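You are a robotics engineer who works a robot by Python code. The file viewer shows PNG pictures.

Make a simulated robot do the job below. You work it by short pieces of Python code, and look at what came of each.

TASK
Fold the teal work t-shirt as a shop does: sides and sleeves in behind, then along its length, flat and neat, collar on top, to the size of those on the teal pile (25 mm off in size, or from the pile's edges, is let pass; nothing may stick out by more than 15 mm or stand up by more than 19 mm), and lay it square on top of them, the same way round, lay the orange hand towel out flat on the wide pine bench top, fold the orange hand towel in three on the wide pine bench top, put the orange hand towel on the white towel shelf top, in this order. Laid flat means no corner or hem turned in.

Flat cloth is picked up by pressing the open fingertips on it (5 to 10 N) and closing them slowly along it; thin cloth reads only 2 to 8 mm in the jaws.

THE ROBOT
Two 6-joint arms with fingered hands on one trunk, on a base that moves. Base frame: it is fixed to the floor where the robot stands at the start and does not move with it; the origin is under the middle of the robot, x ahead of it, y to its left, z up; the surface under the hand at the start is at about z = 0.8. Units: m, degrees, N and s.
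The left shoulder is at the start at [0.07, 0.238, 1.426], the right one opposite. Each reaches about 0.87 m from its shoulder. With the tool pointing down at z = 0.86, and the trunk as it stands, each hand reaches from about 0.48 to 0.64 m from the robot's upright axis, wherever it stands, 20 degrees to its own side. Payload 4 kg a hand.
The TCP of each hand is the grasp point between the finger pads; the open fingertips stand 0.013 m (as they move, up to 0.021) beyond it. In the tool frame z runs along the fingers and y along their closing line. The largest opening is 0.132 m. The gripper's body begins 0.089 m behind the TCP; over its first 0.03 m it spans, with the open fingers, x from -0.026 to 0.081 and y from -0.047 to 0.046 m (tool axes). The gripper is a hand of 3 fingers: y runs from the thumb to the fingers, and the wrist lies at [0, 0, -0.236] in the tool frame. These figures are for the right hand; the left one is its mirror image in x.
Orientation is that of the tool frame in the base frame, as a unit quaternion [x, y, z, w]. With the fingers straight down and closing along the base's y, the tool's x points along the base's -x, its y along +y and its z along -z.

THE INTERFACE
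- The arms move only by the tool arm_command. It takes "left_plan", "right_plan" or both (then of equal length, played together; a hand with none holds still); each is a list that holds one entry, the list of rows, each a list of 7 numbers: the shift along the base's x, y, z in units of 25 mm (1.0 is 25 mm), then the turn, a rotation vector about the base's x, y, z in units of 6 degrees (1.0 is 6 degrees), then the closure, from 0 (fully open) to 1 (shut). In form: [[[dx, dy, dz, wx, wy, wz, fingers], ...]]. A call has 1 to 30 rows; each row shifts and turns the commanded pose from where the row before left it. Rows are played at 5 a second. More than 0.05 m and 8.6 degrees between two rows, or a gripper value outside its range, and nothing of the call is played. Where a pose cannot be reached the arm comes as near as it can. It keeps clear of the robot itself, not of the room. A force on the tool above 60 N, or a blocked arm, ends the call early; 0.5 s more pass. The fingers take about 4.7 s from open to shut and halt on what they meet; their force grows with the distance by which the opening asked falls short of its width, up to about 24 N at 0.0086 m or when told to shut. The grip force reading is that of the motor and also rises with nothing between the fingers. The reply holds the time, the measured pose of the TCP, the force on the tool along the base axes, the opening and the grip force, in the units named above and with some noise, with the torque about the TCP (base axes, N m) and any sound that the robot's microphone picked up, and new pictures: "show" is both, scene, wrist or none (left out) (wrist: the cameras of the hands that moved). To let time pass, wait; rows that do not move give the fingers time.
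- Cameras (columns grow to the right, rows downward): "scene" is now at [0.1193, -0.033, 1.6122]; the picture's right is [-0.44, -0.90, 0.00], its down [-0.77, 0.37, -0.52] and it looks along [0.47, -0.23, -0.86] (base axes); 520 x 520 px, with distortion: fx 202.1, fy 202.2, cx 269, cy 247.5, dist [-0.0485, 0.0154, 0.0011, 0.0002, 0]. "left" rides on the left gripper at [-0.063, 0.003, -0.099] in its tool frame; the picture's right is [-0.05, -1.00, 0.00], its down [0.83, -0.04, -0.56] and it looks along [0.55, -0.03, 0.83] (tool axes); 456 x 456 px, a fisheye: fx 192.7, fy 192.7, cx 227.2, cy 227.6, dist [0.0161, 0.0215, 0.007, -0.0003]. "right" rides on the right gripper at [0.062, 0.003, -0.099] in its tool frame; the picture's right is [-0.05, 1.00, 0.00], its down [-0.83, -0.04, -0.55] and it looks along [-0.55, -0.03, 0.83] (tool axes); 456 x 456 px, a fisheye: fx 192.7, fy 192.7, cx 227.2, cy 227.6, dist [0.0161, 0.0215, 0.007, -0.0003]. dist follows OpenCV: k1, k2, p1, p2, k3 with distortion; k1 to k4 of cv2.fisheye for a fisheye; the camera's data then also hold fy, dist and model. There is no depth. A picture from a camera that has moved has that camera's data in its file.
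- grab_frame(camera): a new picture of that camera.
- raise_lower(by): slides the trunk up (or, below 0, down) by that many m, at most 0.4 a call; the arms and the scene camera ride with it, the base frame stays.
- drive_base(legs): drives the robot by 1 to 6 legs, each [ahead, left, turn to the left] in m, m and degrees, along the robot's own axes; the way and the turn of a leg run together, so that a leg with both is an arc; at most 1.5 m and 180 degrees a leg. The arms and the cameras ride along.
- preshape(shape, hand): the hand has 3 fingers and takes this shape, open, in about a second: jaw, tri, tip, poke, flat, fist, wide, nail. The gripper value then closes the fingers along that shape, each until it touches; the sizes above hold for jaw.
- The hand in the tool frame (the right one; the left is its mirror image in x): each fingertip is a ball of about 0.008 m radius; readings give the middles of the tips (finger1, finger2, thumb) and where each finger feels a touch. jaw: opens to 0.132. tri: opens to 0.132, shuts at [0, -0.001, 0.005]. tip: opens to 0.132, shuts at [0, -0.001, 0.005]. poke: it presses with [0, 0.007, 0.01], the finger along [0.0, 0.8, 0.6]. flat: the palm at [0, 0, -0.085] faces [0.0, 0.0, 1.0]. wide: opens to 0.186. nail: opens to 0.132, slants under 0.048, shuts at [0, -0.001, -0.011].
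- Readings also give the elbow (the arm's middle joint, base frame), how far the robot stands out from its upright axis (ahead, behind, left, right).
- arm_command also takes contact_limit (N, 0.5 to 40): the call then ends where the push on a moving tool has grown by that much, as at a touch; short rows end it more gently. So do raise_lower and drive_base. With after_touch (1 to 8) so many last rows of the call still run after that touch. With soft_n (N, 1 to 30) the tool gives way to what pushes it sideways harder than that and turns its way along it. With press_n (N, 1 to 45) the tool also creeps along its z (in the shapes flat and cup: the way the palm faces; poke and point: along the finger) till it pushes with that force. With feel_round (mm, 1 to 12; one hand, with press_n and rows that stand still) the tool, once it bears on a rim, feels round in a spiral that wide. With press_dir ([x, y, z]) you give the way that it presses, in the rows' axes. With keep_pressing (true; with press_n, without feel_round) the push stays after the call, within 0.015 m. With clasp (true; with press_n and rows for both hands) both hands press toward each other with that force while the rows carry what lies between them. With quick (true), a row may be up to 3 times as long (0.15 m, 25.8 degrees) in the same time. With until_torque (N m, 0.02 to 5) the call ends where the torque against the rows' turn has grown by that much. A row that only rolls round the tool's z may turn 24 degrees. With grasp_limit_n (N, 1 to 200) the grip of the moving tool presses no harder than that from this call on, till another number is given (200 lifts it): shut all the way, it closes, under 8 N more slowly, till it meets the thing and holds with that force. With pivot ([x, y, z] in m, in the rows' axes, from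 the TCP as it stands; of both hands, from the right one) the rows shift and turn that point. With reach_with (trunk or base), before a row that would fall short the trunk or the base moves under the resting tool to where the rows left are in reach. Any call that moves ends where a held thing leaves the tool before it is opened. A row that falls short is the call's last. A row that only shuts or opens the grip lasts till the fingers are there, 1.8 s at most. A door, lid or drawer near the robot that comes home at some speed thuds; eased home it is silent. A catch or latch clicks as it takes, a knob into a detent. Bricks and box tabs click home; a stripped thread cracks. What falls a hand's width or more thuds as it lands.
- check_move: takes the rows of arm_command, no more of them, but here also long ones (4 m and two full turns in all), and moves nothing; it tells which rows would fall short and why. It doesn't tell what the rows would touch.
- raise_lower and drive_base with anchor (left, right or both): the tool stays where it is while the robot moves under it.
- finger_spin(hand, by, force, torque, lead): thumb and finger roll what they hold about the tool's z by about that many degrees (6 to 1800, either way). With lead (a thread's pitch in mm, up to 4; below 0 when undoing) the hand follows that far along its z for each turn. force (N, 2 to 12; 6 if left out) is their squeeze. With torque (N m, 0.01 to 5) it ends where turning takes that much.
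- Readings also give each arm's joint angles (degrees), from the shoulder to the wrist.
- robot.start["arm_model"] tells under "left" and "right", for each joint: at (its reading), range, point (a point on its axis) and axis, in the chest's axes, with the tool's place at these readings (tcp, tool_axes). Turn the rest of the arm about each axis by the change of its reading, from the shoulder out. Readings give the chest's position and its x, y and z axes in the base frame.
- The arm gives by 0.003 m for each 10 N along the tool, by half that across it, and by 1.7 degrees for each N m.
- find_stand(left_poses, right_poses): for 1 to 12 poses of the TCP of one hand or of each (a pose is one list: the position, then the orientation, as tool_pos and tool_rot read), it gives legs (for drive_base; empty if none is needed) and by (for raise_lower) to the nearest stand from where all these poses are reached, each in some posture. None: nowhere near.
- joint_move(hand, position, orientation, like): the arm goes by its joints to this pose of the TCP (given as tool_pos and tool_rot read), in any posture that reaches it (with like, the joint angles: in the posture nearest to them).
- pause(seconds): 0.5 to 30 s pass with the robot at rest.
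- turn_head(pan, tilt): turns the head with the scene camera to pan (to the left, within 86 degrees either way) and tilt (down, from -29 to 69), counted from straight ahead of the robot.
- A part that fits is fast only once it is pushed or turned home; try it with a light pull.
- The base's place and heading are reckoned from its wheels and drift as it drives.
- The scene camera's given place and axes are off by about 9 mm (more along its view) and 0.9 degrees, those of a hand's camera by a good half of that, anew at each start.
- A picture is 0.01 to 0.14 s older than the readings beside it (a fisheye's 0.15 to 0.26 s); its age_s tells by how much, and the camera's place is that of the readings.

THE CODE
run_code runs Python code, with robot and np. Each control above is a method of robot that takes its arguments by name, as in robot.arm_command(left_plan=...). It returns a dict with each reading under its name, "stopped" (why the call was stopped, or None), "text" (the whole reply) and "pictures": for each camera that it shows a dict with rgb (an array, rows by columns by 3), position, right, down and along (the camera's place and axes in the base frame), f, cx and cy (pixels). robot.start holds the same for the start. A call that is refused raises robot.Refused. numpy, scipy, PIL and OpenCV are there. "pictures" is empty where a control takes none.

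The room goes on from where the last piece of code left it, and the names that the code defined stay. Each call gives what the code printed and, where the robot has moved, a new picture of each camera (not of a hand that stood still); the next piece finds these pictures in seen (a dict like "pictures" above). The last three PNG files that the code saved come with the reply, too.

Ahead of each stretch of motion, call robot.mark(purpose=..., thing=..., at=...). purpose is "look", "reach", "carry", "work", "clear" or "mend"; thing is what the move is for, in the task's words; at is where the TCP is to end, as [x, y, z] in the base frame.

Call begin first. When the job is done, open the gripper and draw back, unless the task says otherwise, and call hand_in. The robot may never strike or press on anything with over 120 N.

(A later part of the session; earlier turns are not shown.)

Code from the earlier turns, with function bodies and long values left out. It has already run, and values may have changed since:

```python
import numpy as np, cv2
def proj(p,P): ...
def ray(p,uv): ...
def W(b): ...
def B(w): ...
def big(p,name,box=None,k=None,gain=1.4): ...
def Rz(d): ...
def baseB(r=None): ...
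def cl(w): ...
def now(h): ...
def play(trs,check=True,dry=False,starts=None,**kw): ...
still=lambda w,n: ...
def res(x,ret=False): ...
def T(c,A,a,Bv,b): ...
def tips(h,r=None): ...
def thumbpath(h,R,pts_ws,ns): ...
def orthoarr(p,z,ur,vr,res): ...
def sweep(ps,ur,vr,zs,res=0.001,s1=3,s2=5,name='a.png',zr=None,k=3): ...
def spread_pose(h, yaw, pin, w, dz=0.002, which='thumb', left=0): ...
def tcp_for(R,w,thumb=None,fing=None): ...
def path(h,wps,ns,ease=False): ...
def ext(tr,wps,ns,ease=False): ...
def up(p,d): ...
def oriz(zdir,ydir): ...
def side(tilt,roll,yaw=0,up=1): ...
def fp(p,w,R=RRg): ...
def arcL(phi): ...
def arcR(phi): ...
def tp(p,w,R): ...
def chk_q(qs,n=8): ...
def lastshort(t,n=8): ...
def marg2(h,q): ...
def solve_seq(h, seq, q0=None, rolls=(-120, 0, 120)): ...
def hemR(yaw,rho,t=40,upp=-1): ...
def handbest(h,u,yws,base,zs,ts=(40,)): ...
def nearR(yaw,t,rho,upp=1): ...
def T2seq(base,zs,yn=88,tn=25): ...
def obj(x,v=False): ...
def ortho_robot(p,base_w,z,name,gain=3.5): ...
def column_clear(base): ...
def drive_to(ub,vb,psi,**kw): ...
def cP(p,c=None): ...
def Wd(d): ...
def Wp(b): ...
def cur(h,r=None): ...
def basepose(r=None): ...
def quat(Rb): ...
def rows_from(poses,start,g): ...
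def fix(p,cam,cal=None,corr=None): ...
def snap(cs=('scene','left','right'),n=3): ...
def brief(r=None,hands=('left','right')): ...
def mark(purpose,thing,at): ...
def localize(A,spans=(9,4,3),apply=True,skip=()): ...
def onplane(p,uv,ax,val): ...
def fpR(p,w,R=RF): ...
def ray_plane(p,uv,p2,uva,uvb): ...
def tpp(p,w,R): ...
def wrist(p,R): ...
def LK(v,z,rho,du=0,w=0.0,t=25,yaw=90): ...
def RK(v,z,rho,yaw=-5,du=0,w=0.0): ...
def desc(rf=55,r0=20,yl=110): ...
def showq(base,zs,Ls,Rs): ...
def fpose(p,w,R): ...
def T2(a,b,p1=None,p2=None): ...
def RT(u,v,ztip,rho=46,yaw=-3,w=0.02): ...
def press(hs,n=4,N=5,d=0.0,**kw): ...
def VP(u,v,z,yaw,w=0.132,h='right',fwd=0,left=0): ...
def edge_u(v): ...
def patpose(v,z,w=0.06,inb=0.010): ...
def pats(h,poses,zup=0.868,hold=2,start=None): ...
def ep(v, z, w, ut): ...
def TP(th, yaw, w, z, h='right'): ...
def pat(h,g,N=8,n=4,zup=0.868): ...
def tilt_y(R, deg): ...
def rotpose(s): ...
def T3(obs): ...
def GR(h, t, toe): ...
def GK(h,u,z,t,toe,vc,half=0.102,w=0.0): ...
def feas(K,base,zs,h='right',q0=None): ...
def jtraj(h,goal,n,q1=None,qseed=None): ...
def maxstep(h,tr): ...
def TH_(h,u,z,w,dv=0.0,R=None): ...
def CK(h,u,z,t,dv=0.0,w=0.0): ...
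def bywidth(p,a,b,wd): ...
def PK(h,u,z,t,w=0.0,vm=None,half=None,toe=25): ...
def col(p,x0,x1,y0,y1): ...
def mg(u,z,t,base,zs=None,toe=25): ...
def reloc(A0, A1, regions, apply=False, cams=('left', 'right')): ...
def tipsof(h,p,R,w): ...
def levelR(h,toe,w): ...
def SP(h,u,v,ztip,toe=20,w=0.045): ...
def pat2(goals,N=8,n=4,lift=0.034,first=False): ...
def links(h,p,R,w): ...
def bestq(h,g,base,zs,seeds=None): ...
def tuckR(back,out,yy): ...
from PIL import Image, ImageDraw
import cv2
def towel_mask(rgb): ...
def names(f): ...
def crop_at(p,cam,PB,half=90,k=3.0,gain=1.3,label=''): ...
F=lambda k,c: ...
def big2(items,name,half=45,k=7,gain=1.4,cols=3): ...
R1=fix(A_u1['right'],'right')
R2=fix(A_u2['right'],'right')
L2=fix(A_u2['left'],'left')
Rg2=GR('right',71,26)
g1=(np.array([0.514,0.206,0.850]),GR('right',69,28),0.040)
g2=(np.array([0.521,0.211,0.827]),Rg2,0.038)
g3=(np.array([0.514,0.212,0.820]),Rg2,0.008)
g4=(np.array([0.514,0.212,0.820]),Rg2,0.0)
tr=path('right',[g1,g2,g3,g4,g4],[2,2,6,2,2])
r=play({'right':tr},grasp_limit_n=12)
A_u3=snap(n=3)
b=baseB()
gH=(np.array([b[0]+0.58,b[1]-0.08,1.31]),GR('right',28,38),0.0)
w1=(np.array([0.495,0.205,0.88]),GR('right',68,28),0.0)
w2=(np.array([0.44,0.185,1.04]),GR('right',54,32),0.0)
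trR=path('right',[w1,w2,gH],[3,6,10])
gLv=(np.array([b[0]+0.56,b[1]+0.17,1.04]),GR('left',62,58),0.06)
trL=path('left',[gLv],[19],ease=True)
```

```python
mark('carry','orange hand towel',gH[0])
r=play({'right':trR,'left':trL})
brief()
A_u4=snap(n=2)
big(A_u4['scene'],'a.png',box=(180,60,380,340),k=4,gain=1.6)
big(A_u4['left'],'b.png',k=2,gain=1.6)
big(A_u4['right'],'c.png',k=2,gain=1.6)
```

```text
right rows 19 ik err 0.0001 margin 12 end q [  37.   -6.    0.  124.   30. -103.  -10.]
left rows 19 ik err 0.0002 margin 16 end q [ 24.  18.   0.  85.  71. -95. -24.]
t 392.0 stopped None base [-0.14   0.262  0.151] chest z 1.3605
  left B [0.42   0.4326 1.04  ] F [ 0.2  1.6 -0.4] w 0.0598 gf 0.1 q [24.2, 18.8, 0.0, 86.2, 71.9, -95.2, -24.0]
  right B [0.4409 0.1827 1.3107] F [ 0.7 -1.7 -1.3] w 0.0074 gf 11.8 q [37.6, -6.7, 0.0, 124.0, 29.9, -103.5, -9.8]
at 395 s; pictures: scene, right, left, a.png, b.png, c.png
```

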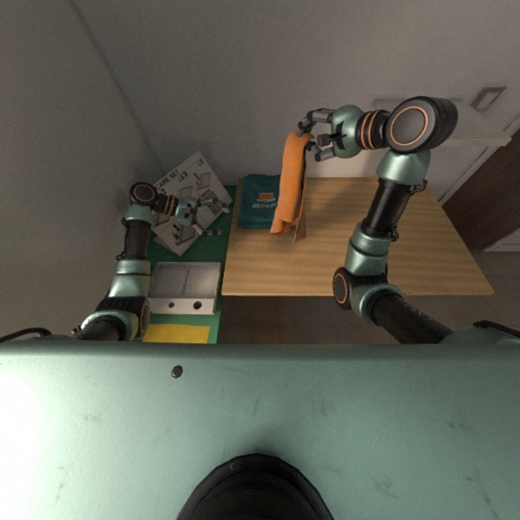

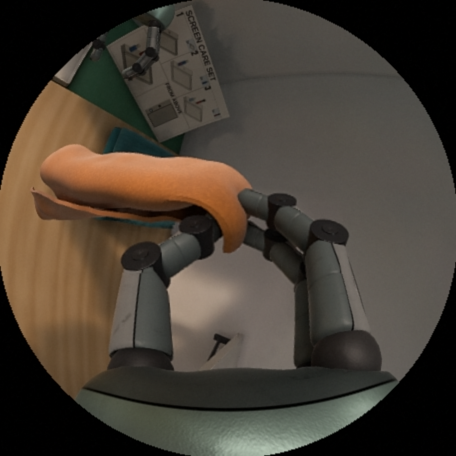

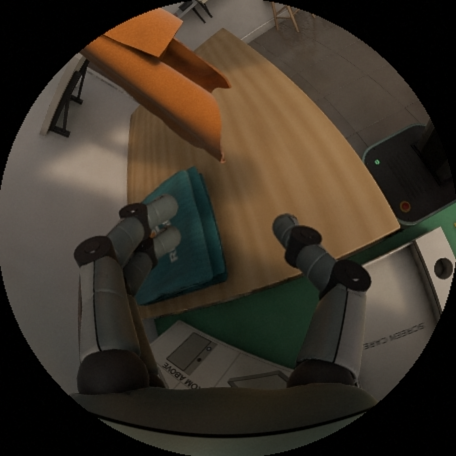

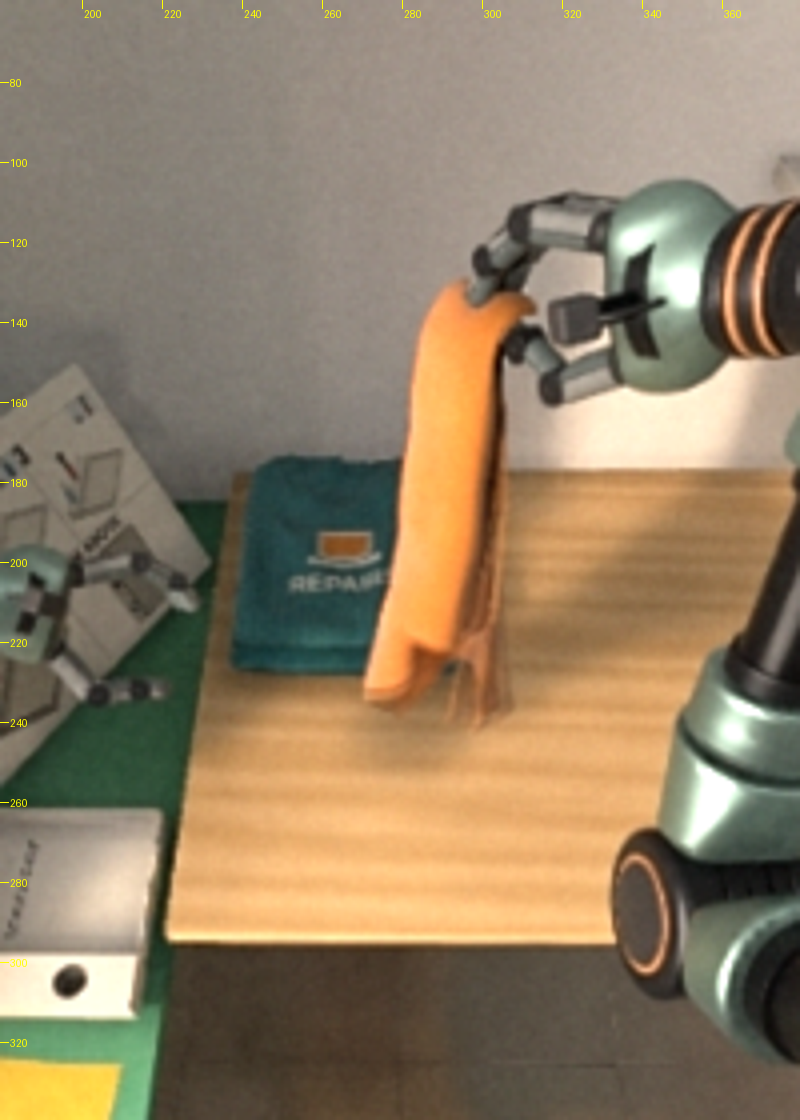

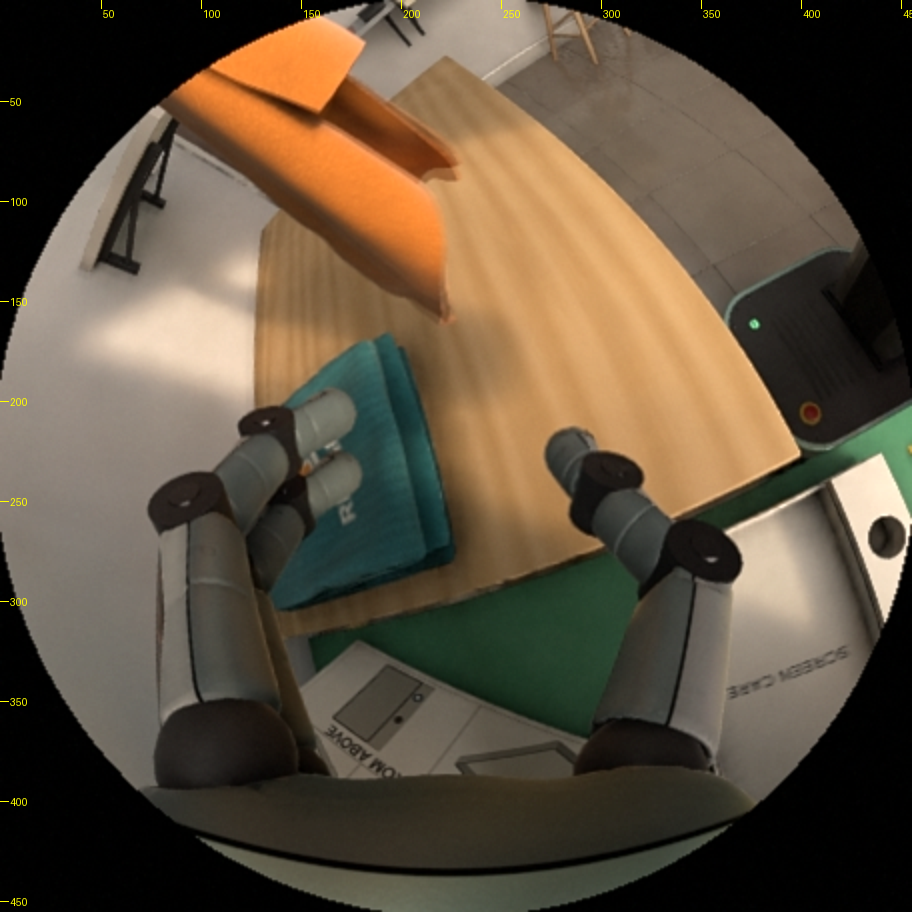

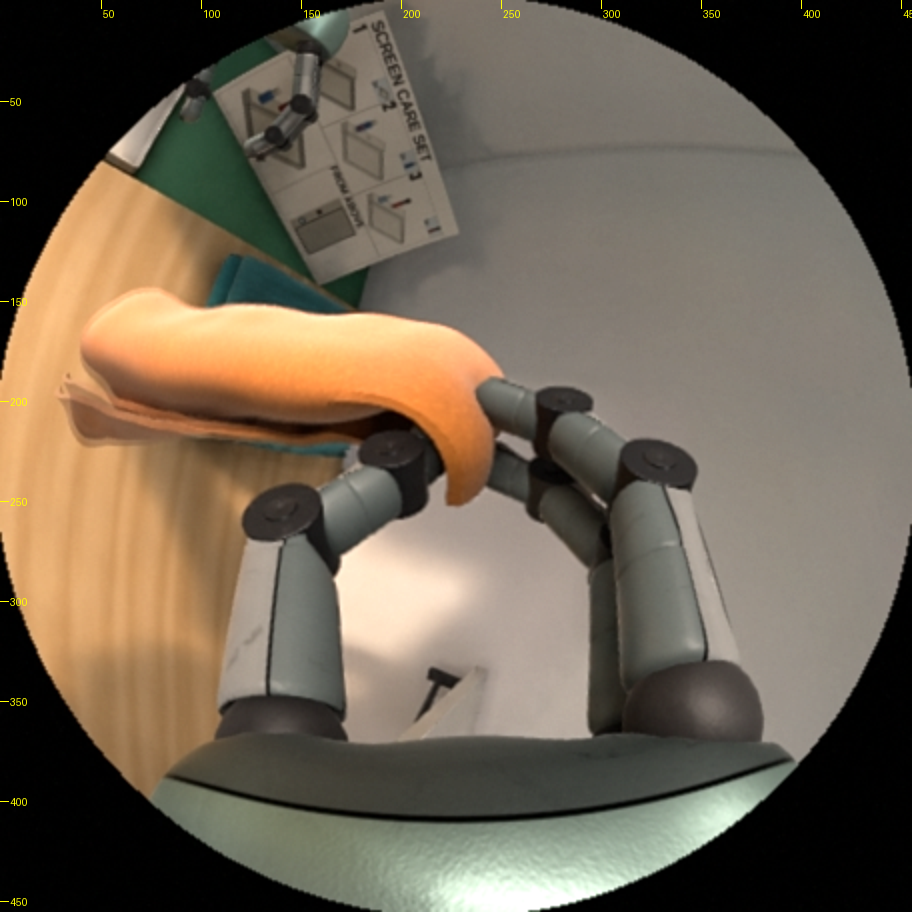

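```python
mark('carry','orange hand towel',np.array([0.16,-0.16,1.31]))
r=drive_to(-0.42,-0.08,0)
import time
time.sleep(2.5)
A_u5=snap(n=1)
localize(A_u5,apply=False)
brief()
big(A_u5['scene'],'a.png',box=(180,60,380,340),k=4,gain=1.6)
big(A_u5['left'],'b.png',k=2,gain=1.6)
big(A_u5['right'],'c.png',k=2,gain=1.6)
```

```text
leg [-0.281 -0.342 -0.151]
None [-0.418 -0.087 -0.149]
corr 3.42 [-0.0154  0.0091  0.    ] [('scene', 'front', 43, 0.2), ('scene', 'back', 13, -8.8), ('scene', 'left', 7, -4.0), ('scene', 'right', 15, 0.2), ('left', 'front', 25, 0.6), ('left', 'back', 15, -6.6), ('left', 'right', 5, 3.5), ('right', 'front', 41, -0.1), ('right', 'back', 13, -2.7), ('right', 'left', 9, 0.2), ('right', 'right', 11, 1.7)]
t 398.4 stopped None base [-0.418 -0.087 -0.149] chest z 1.3606
  left B [0.1429 0.0817 1.0397] F [ 0.2  1.8 -0.3] w 0.0598 gf 0.1 q [24.2, 18.8, 0.0, 86.2, 71.8, -95.2, -24.0]
  right B [ 0.1623 -0.168   1.3096] F [ 0.8 -1.5 -0.9] w 0.0074 gf 12.2 q [37.4, -6.8, 0.0, 124.1, 29.7, -103.4, -10.0]
at 403 s; pictures: scene, right, left, a.png, b.png, c.png
```

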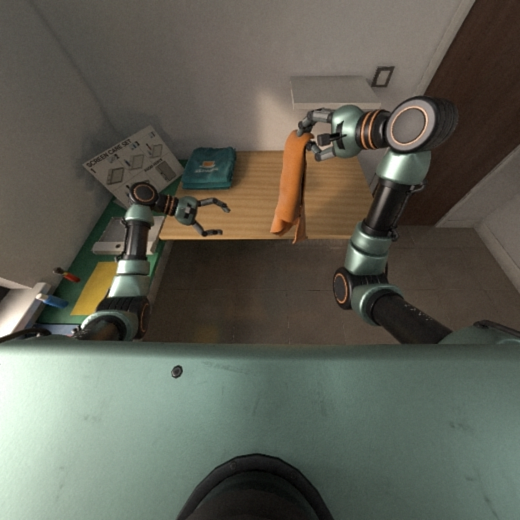

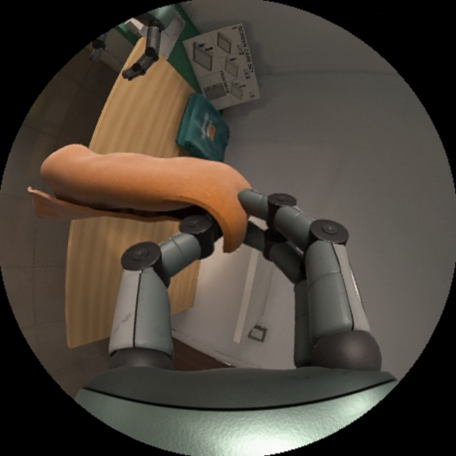

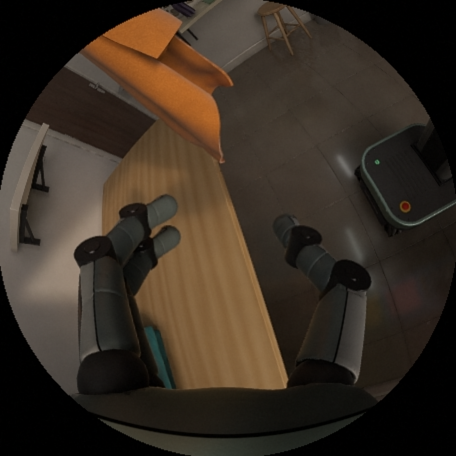

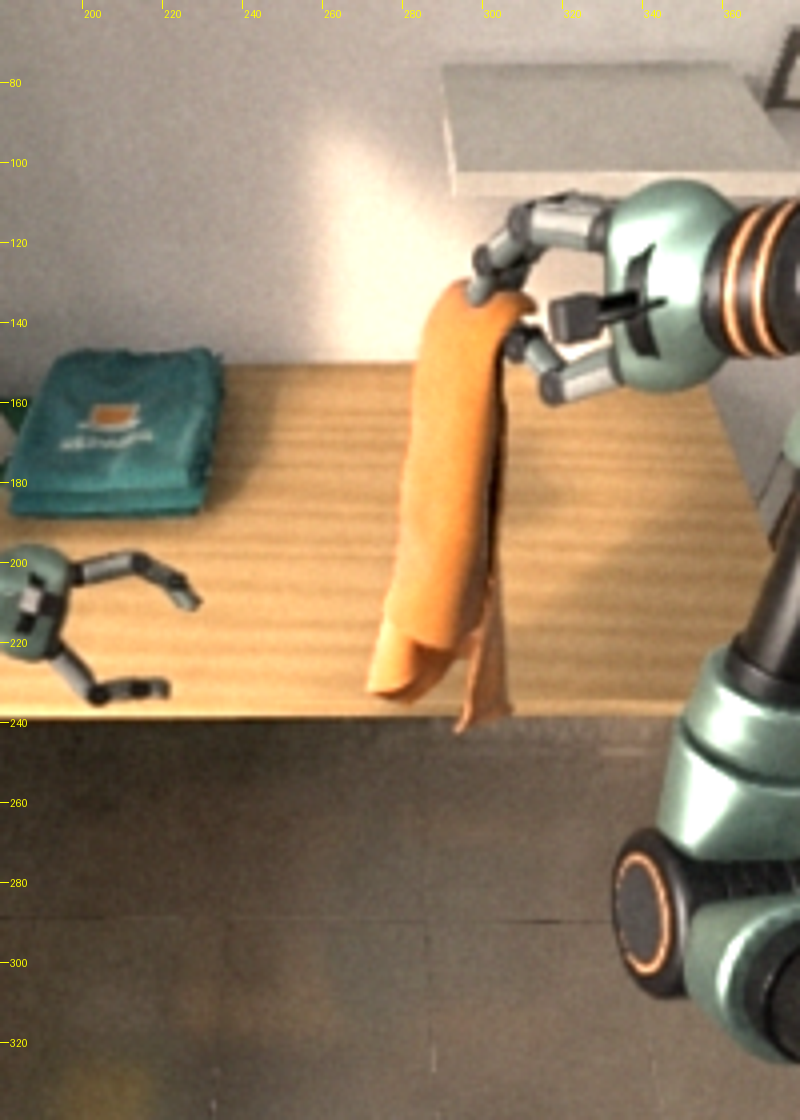

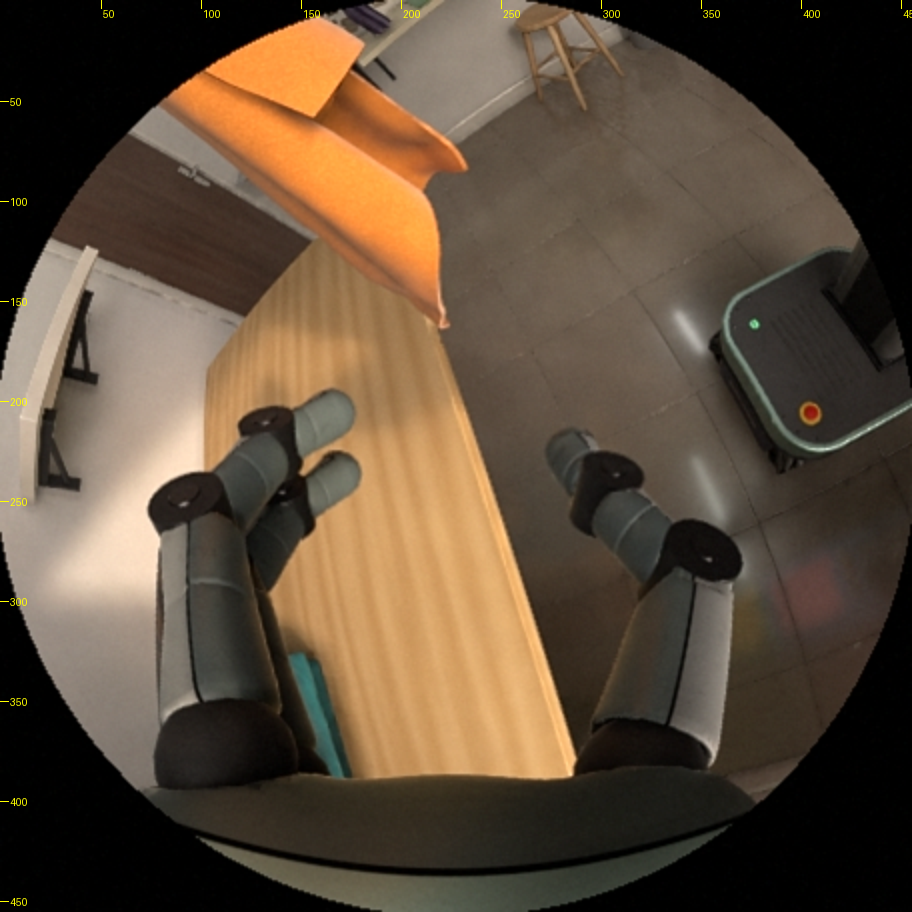

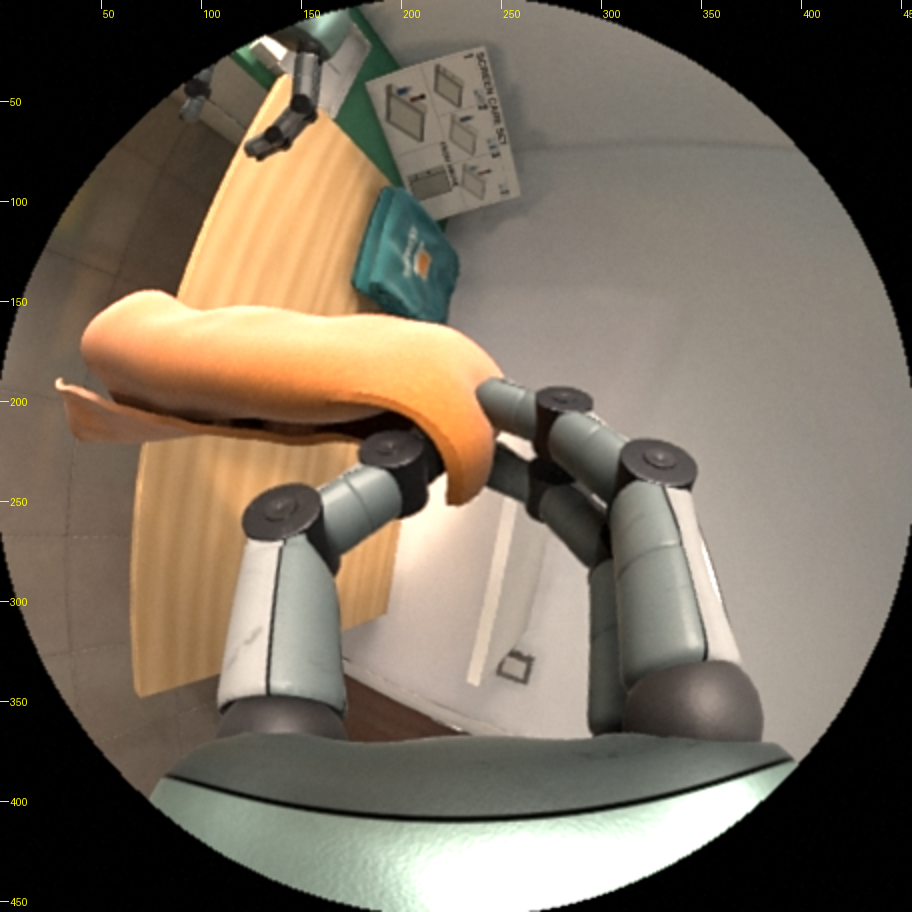

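```python
localize(A_u5,apply=True)
A_u6=snap(n=5)
big(A_u6['scene'],'a.png',box=(255,120,325,255),k=9,gain=1.3)
big(A_u6['left'],'b.png',box=(70,0,250,175),k=6,gain=1.3)
big(A_u6['right'],'c.png',box=(15,130,265,270),k=5,gain=1.3)
S6,L6,R6=[fix(A_u6[c],c) for c in ('scene','left','right')]
for p in (S6,L6,R6): print(np.round(B(p['position']),3))
brief()
```

```text
corr 3.42 [-0.0154  0.0091  0.    ] [('scene', 'front', 43, 0.2), ('scene', 'back', 13, -8.8), ('scene', 'left', 7, -4.0), ('scene', 'right', 15, 0.2), ('left', 'front', 25, 0.6), ('left', 'back', 15, -6.6), ('left', 'right', 5, 3.5), ('right', 'front', 41, -0.1), ('right', 'back', 13, -2.7), ('right', 'left', 9, 0.2), ('right', 'right', 11, 1.7)]
[-0.293 -0.079  1.56 ]
[0.094 0.136 1.134]
[ 0.058 -0.169  1.362]
t 398.4 stopped None base [-0.415 -0.079  0.022] chest z 1.3606
  left B [0.1458 0.0916 1.0397] F [ 0.2  1.8 -0.3] w 0.0598 gf 0.1 q [24.2, 18.8, 0.0, 86.2, 71.8, -95.2, -24.0]
  right B [ 0.166  -0.1581  1.3096] F [ 0.8 -1.5 -0.9] w 0.0074 gf 12.2 q [37.4, -6.8, 0.0, 124.1, 29.7, -103.4, -10.0]
at 403 s; pictures: a.png, b.png, c.png
```

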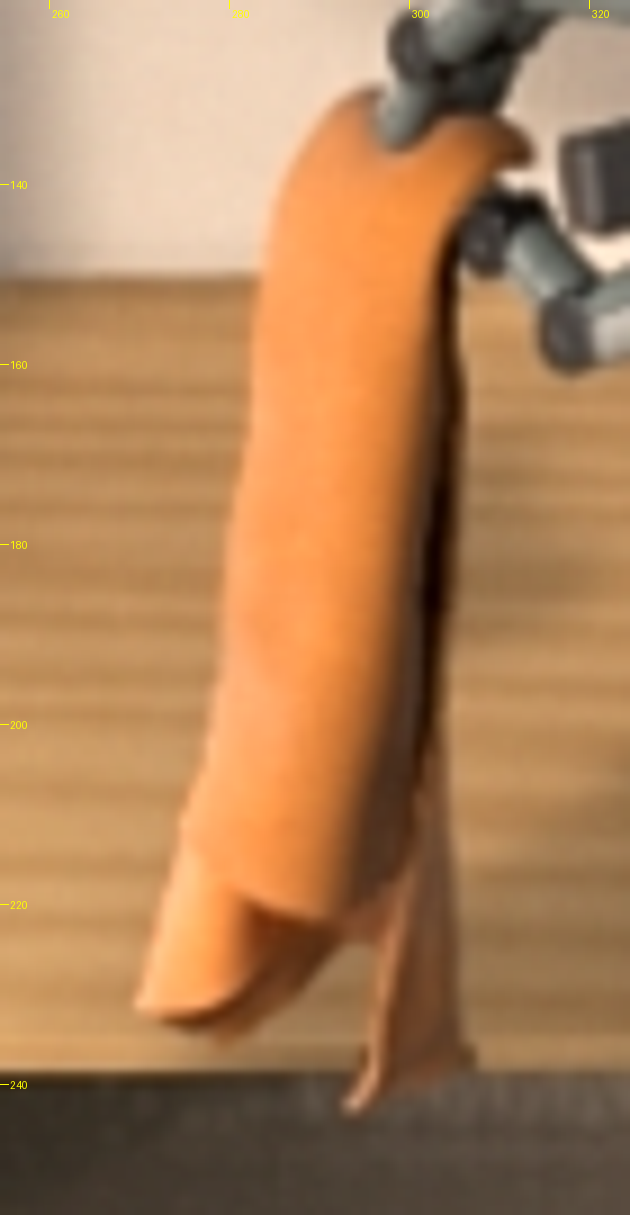

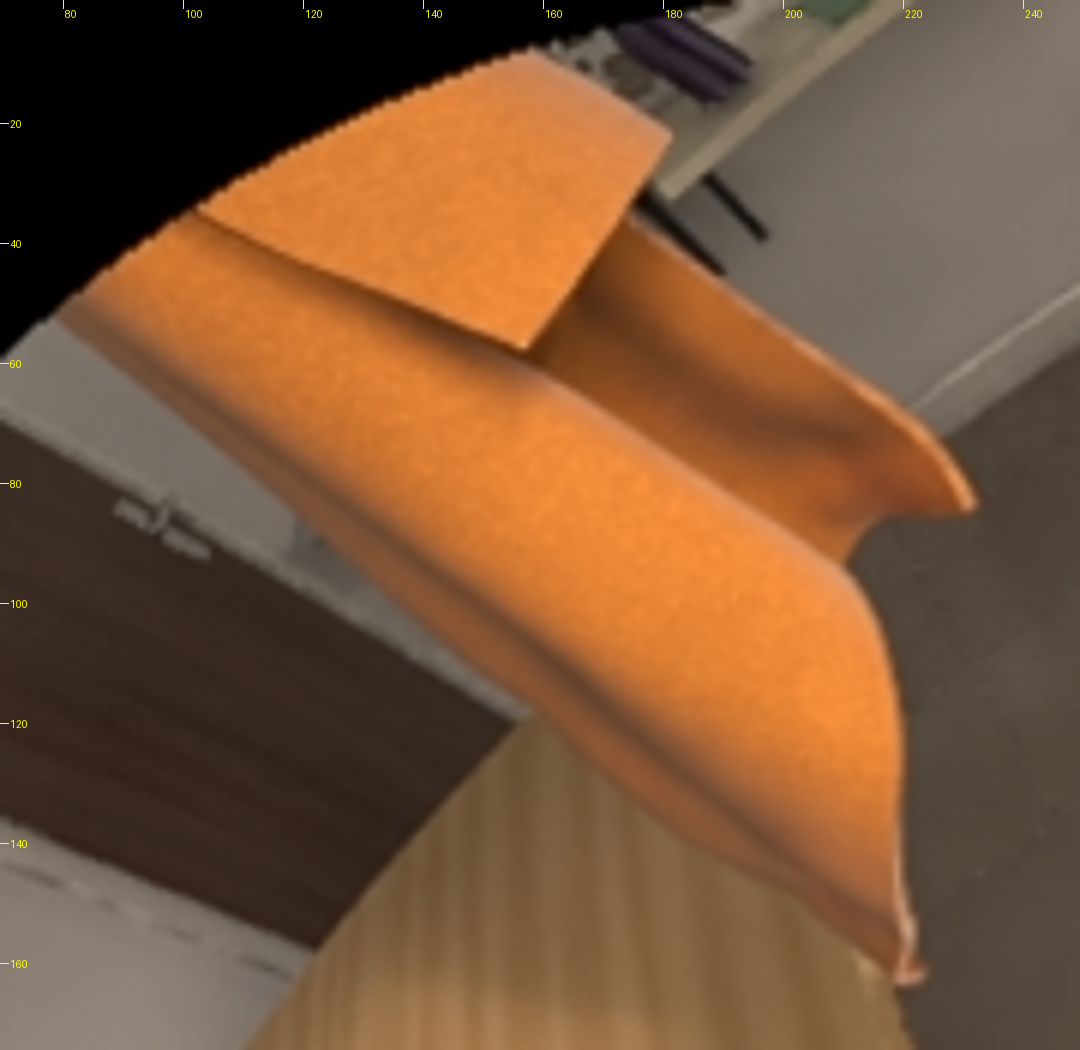

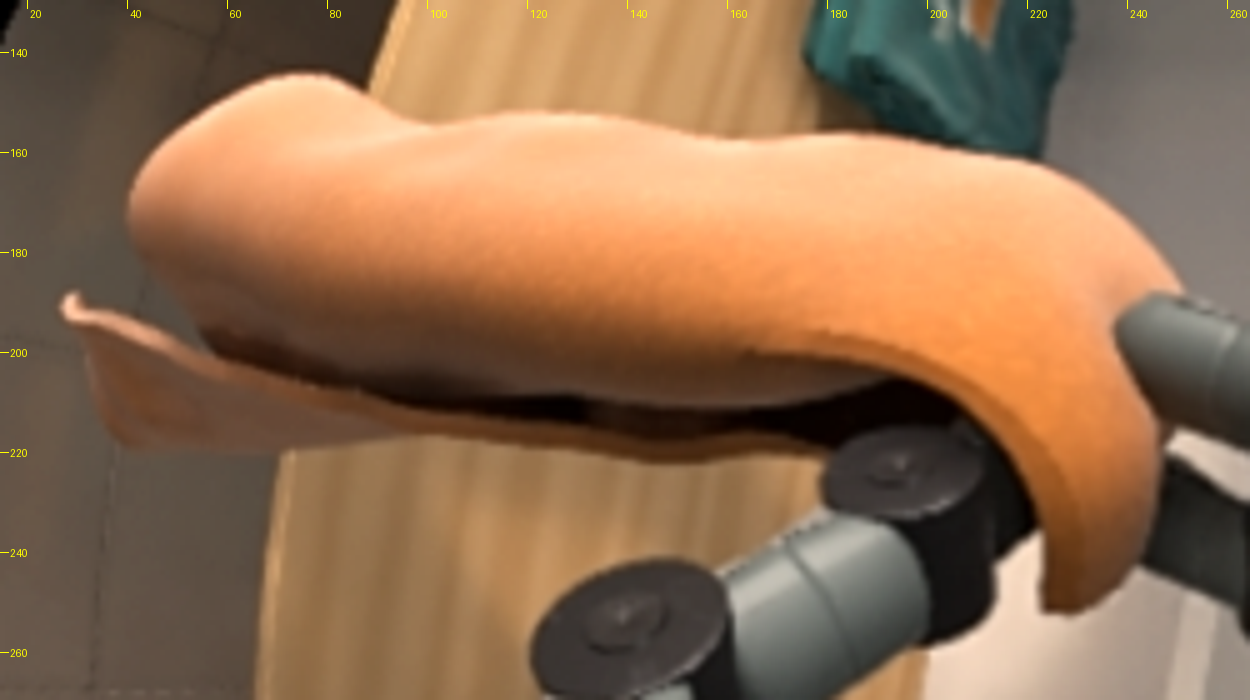

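```python
G=cur('right')[0]
def rep(n,obs):
    X,e=T3(obs); print(n,X,e,'dist',round(np.linalg.norm(X-G),3)); return X
C2=rep('C2',[(L6,(157,57.5)),(S6,(275,213.5))])
rep('hem near',[(L6,(181.5,21.5)),(S6,(290,222))])
C3=rep('C3',[(L6,(232,84)),(S6,(293.3,242.5)),(R6,(28,190))])
rep('low',[(L6,(222,162)),(S6,(279,235.3))])
rep('low2',[(L6,(219,160)),(S6,(270,231))])
rep('low3',[(L6,(210,95)),(S6,(279,232))])
# epipolar lines of the left-camera features in the scene and right pictures
def epi(pa,uv,pb,ts=np.linspace(0.1,0.6,60)):
    r_=np.array(ray(pa,uv)).ravel(); o=np.array(pa['position'])
    return proj(pb,o+ts[:,None]*r_)
def draw(p,box,k,lines,name,gain=1.3,pts=()):
    im=np.clip(np.asarray(p['rgb'])[box[1]:box[3],box[0]:box[2]]*gain,0,255).astype(np.uint8)
    im=np.ascontiguousarray(cv2.resize(im,None,fx=k,fy=k,interpolation=cv2.INTER_CUBIC))
    cols=[(255,0,0),(0,255,0),(0,128,255),(255,255,0),(255,0,255),(0,255,255)]
    for i,l in enumerate(lines):
        q=((np.array(l)-box[:2]+0.5)*k).astype(np.int32); cv2.polylines(im,[q],False,cols[i%6],1)
    for i,l in enumerate(pts):
        q=((np.array(l).ravel()-box[:2]+0.5)*k).astype(int); cv2.circle(im,tuple(int(x) for x in q),4,cols[i%6],1)
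    Image.fromarray(im).save(name)
fs=[(157,57.5),(181.5,21.5),(102,34),(222,162),(232,84)]
draw(S6,(255,120,325,255),9,[epi(L6,f,S6) for f in fs],'a.png')
draw(R6,(15,130,265,270),5,[epi(L6,f,R6) for f in fs],'b.png')
```

```text
C2 [ 0.1381 -0.0867  1.0853] [1.8 1.8] dist 0.237
hem near [ 0.0982 -0.1314  1.088 ] [0.5 0.5] dist 0.233
C3 [ 0.1043 -0.1549  0.9635] [1.9 4.3 3.9] dist 0.352
low [ 0.2052 -0.1055  0.8725] [0.8 0.8] dist 0.442
low2 [ 0.1893 -0.0683  0.9216] [1.9 1.9] dist 0.399
low3 [ 0.1313 -0.1017  0.9986] [2.2 2.2] dist 0.318
at 403 s; pictures: a.png, b.png
```

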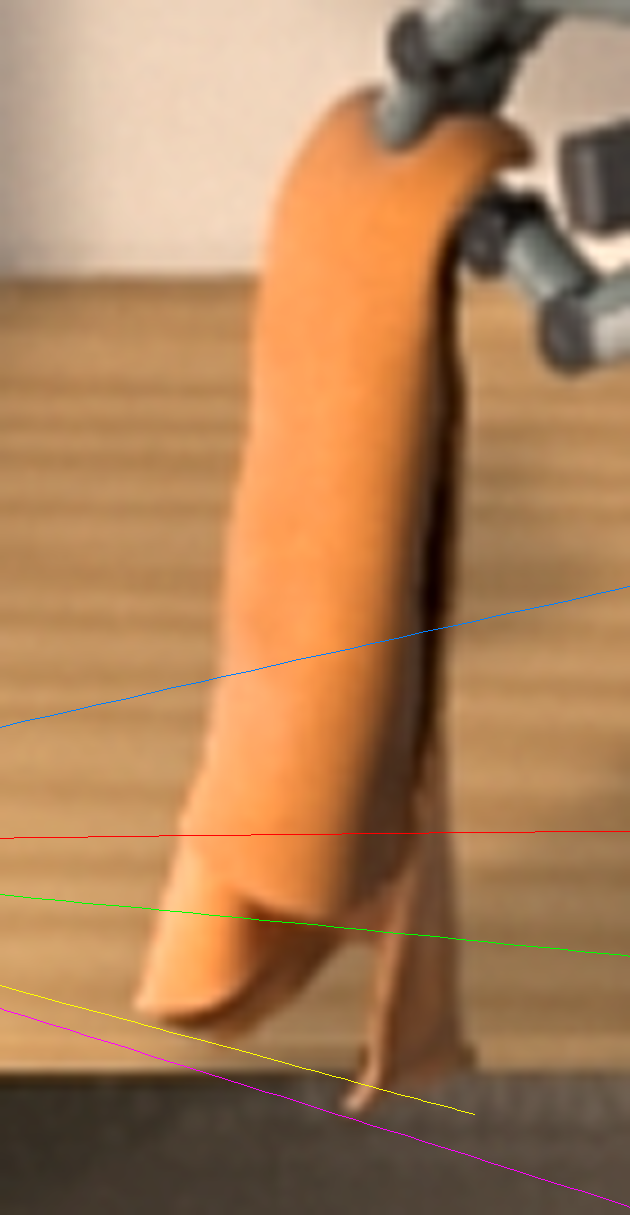

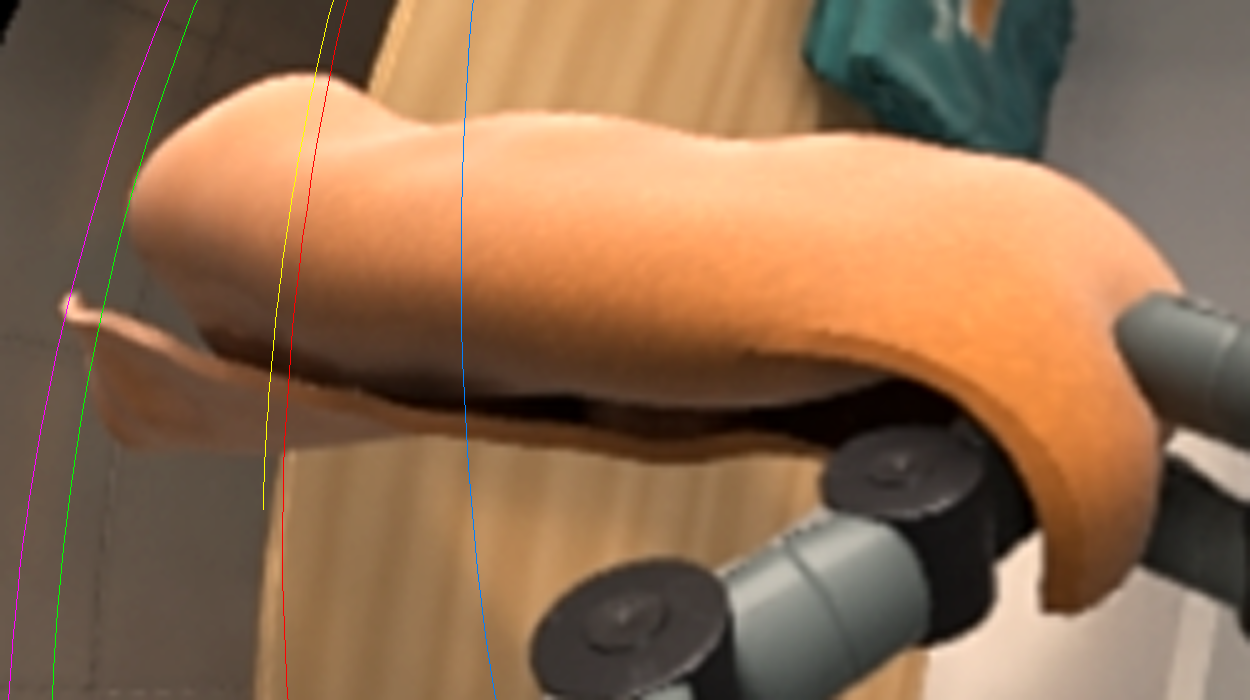

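```python
b=baseB(); pH,RH,_=now('right'); rel=C2-pH; print(rel)
def HZ(h,head,pitch,roll=0):
    # horizontal-ish hand, camera up, thumb on the near side; head: heading of the fingers (deg, left +), pitch up +
    a,p=np.radians([head,pitch]); z=np.array([np.cos(a)*np.cos(p),np.sin(a)*np.cos(p),np.sin(p)])
    y=np.array([-np.sin(a),np.cos(a),0.])*(1 if h=='left' else -1)
    R=np.c_[np.cross(y,z),y,z]
    return R@Rz(roll)
print(np.round(HZ('left',-90,0),2),np.round(GR('left',90,90),2))
for D in (0,20,35,50):
  for d,z in ((0.56,1.33),(0.60,1.33),(0.60,1.40),(0.56,1.40)):
    pr=np.array([b[0]+d,b[1]-0.04 if D else b[1]-0.08,z]); Rr=Rz(D)@RH
    c=pr+Rz(D)@rel
    o=[bestq('left',(c+np.array([0,-0.012,0.015]),HZ('left',hd,pt),0.04),b,1.36)[0] for hd,pt in ((-75,0),(-90,0),(-105,0),(-75,20),(-90,20),(-105,20),(-75,45),(-90,45))]
    print(D,d,z,bestq('right',(pr,Rr,0),b,1.36),o)
```

```text
[-0.0279  0.0713 -0.2243]
[[ 0.  1.  0.]
 [ 0.  0. -1.]
 [-1.  0.  0.]] [[ 0.34  0.88 -0.32]
 [ 0.   -0.34 -0.94]
 [-0.94  0.32 -0.12]]
0 0.56 1.33 (7, [40.0, -8.0, 0.0, 127.0, 30.0, -108.0, -7.0]) [9, 21, 12, 6, 17, 11, -4, 10]
0 0.6 1.33 (12, [43.0, -6.0, 0.0, 118.0, 30.0, -103.0, -9.0]) [14, 26, 12, 11, 25, -18, 7, -26]
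0 0.6 1.4 (6, [55.0, -5.0, 0.0, 114.0, 32.0, -109.0, -4.0]) [14, 26, 12, 8, 23, 13, -2, 11]
0 0.56 1.4 (1, [53.0, -7.0, 0.0, 122.0, 32.0, -114.0, -1.0]) [6, 22, 12, 2, 15, 15, -13, 0]
20 0.56 1.33 (10, [44.0, -4.0, 0.0, 115.0, 50.0, -105.0, -14.0]) [23, 25, 10, 17, 23, 10, 0, 10]
20 0.6 1.33 (14, [47.0, -3.0, 0.0, 106.0, 50.0, -101.0, -19.0]) [23, 25, 10, 18, 25, 8, 8, 10]
20 0.6 1.4 (10, [58.0, -3.0, 0.0, 101.0, 51.0, -105.0, -13.0]) [25, 25, 11, 17, 29, 13, 1, 13]
20 0.56 1.4 (5, [56.0, -3.0, 0.0, 111.0, 52.0, -110.0, -8.0]) [22, 25, 11, 15, 23, 15, -5, 3]
35 0.56 1.33 (9, [49.0, 2.0, 0.0, 103.0, 66.0, -106.0, -23.0]) [13, 21, 11, 9, 15, 11, -6, 3]
35 0.6 1.33 (12, [53.0, 1.0, 0.0, 93.0, 64.0, -103.0, -29.0]) [15, 25, 11, 11, 22, 10, 0, 13]
35 0.6 1.4 (9, [63.0, 1.0, 0.0, 88.0, 66.0, -106.0, -23.0]) [14, 25, 12, 8, 20, 14, -8, 5]
35 0.56 1.4 (7, [59.0, 2.0, 0.0, 99.0, 68.0, -108.0, -17.0]) [11, 22, 12, 6, 14, 16, -13, -5]
50 0.56 1.33 (4, [55.0, 2.0, 0.0, 88.0, 76.0, -111.0, -34.0]) [1, 11, 12, 0, 7, 13, -13, -5]
50 0.6 1.33 (6, [60.0, 2.0, 0.0, 76.0, 73.0, -109.0, -41.0]) [5, 17, 12, 3, 14, 11, -7, 7]
50 0.6 1.4 (4, [70.0, 2.0, 0.0, 72.0, 75.0, -111.0, -37.0]) [1, 18, 12, -2, 11, 15, -16, -3]
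50 0.56 1.4 (3, [65.0, 2.0, 0.0, 84.0, 78.0, -112.0, -29.0]) [-4, 10, 12, -6, 4, 12, -21, -13]
at 403 s; pictures: none, as the robot has not moved
```

```python
pr=np.array([b[0]+0.60,b[1]-0.045,1.335]); Rr=Rz(33)@RH
c=pr+Rz(33)@rel; print(c)
RL=HZ('left',-90,22)
gL=(c-0.075*RL[:,2],RL,0.044)
trL=path('left',[gL],[12],ease=True); trR=path('right',[(pr,Rr,0.0)],[12],ease=True)
print(maxstep('left',trL),maxstep('right',trR))
if maxstep('left',trL)[1]>8.5:
    trL=path('left',[gL],[15],ease=True); trR=path('right',[(pr,Rr,0.0)],[15],ease=True); print(maxstep('left',trL))
mark('reach','orange hand towel',c)
r=play({'left':trL,'right':trR})
time.sleep(2.5)
A_u7=snap(n=1); brief()
big(A_u7['scene'],'a.png',box=(200,100,340,270),k=6,gain=1.3)
big(A_u7['left'],'b.png',box=(100,0,356,300),k=4,gain=1.3)
big(A_u7['right'],'c.png',box=(0,60,300,280),k=4,gain=1.3)
```

```text
[ 0.1233 -0.0791  1.1107]
(np.float64(0.012), np.float64(7.5)) (np.float64(0.005), np.float64(3.4))
left rows 12 ik err 0.0 margin 17 end q [ 26.   5.   0.  52. 116. -97. -10.]
right rows 12 ik err 0.0002 margin 12 end q [  53.    2.    0.   94.   64. -103.  -27.]
t 406.2 stopped None base [-0.415 -0.079  0.022] chest z 1.3605
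  left B [ 0.1238 -0.0101  1.082 ] F [-0.3  2.7  0.6] w 0.0435 gf 0.0 q [25.1, 5.3, 0.0, 53.9, 116.0, -96.6, -9.2]
  right B [ 0.1857 -0.1246  1.3355] F [ 1.1 -2.4 -1.9] w 0.007 gf 11.4 q [52.7, 2.3, 0.0, 95.1, 64.4, -103.2, -26.2]
at 407 s; pictures: scene, right, left, a.png, b.png, c.png
```

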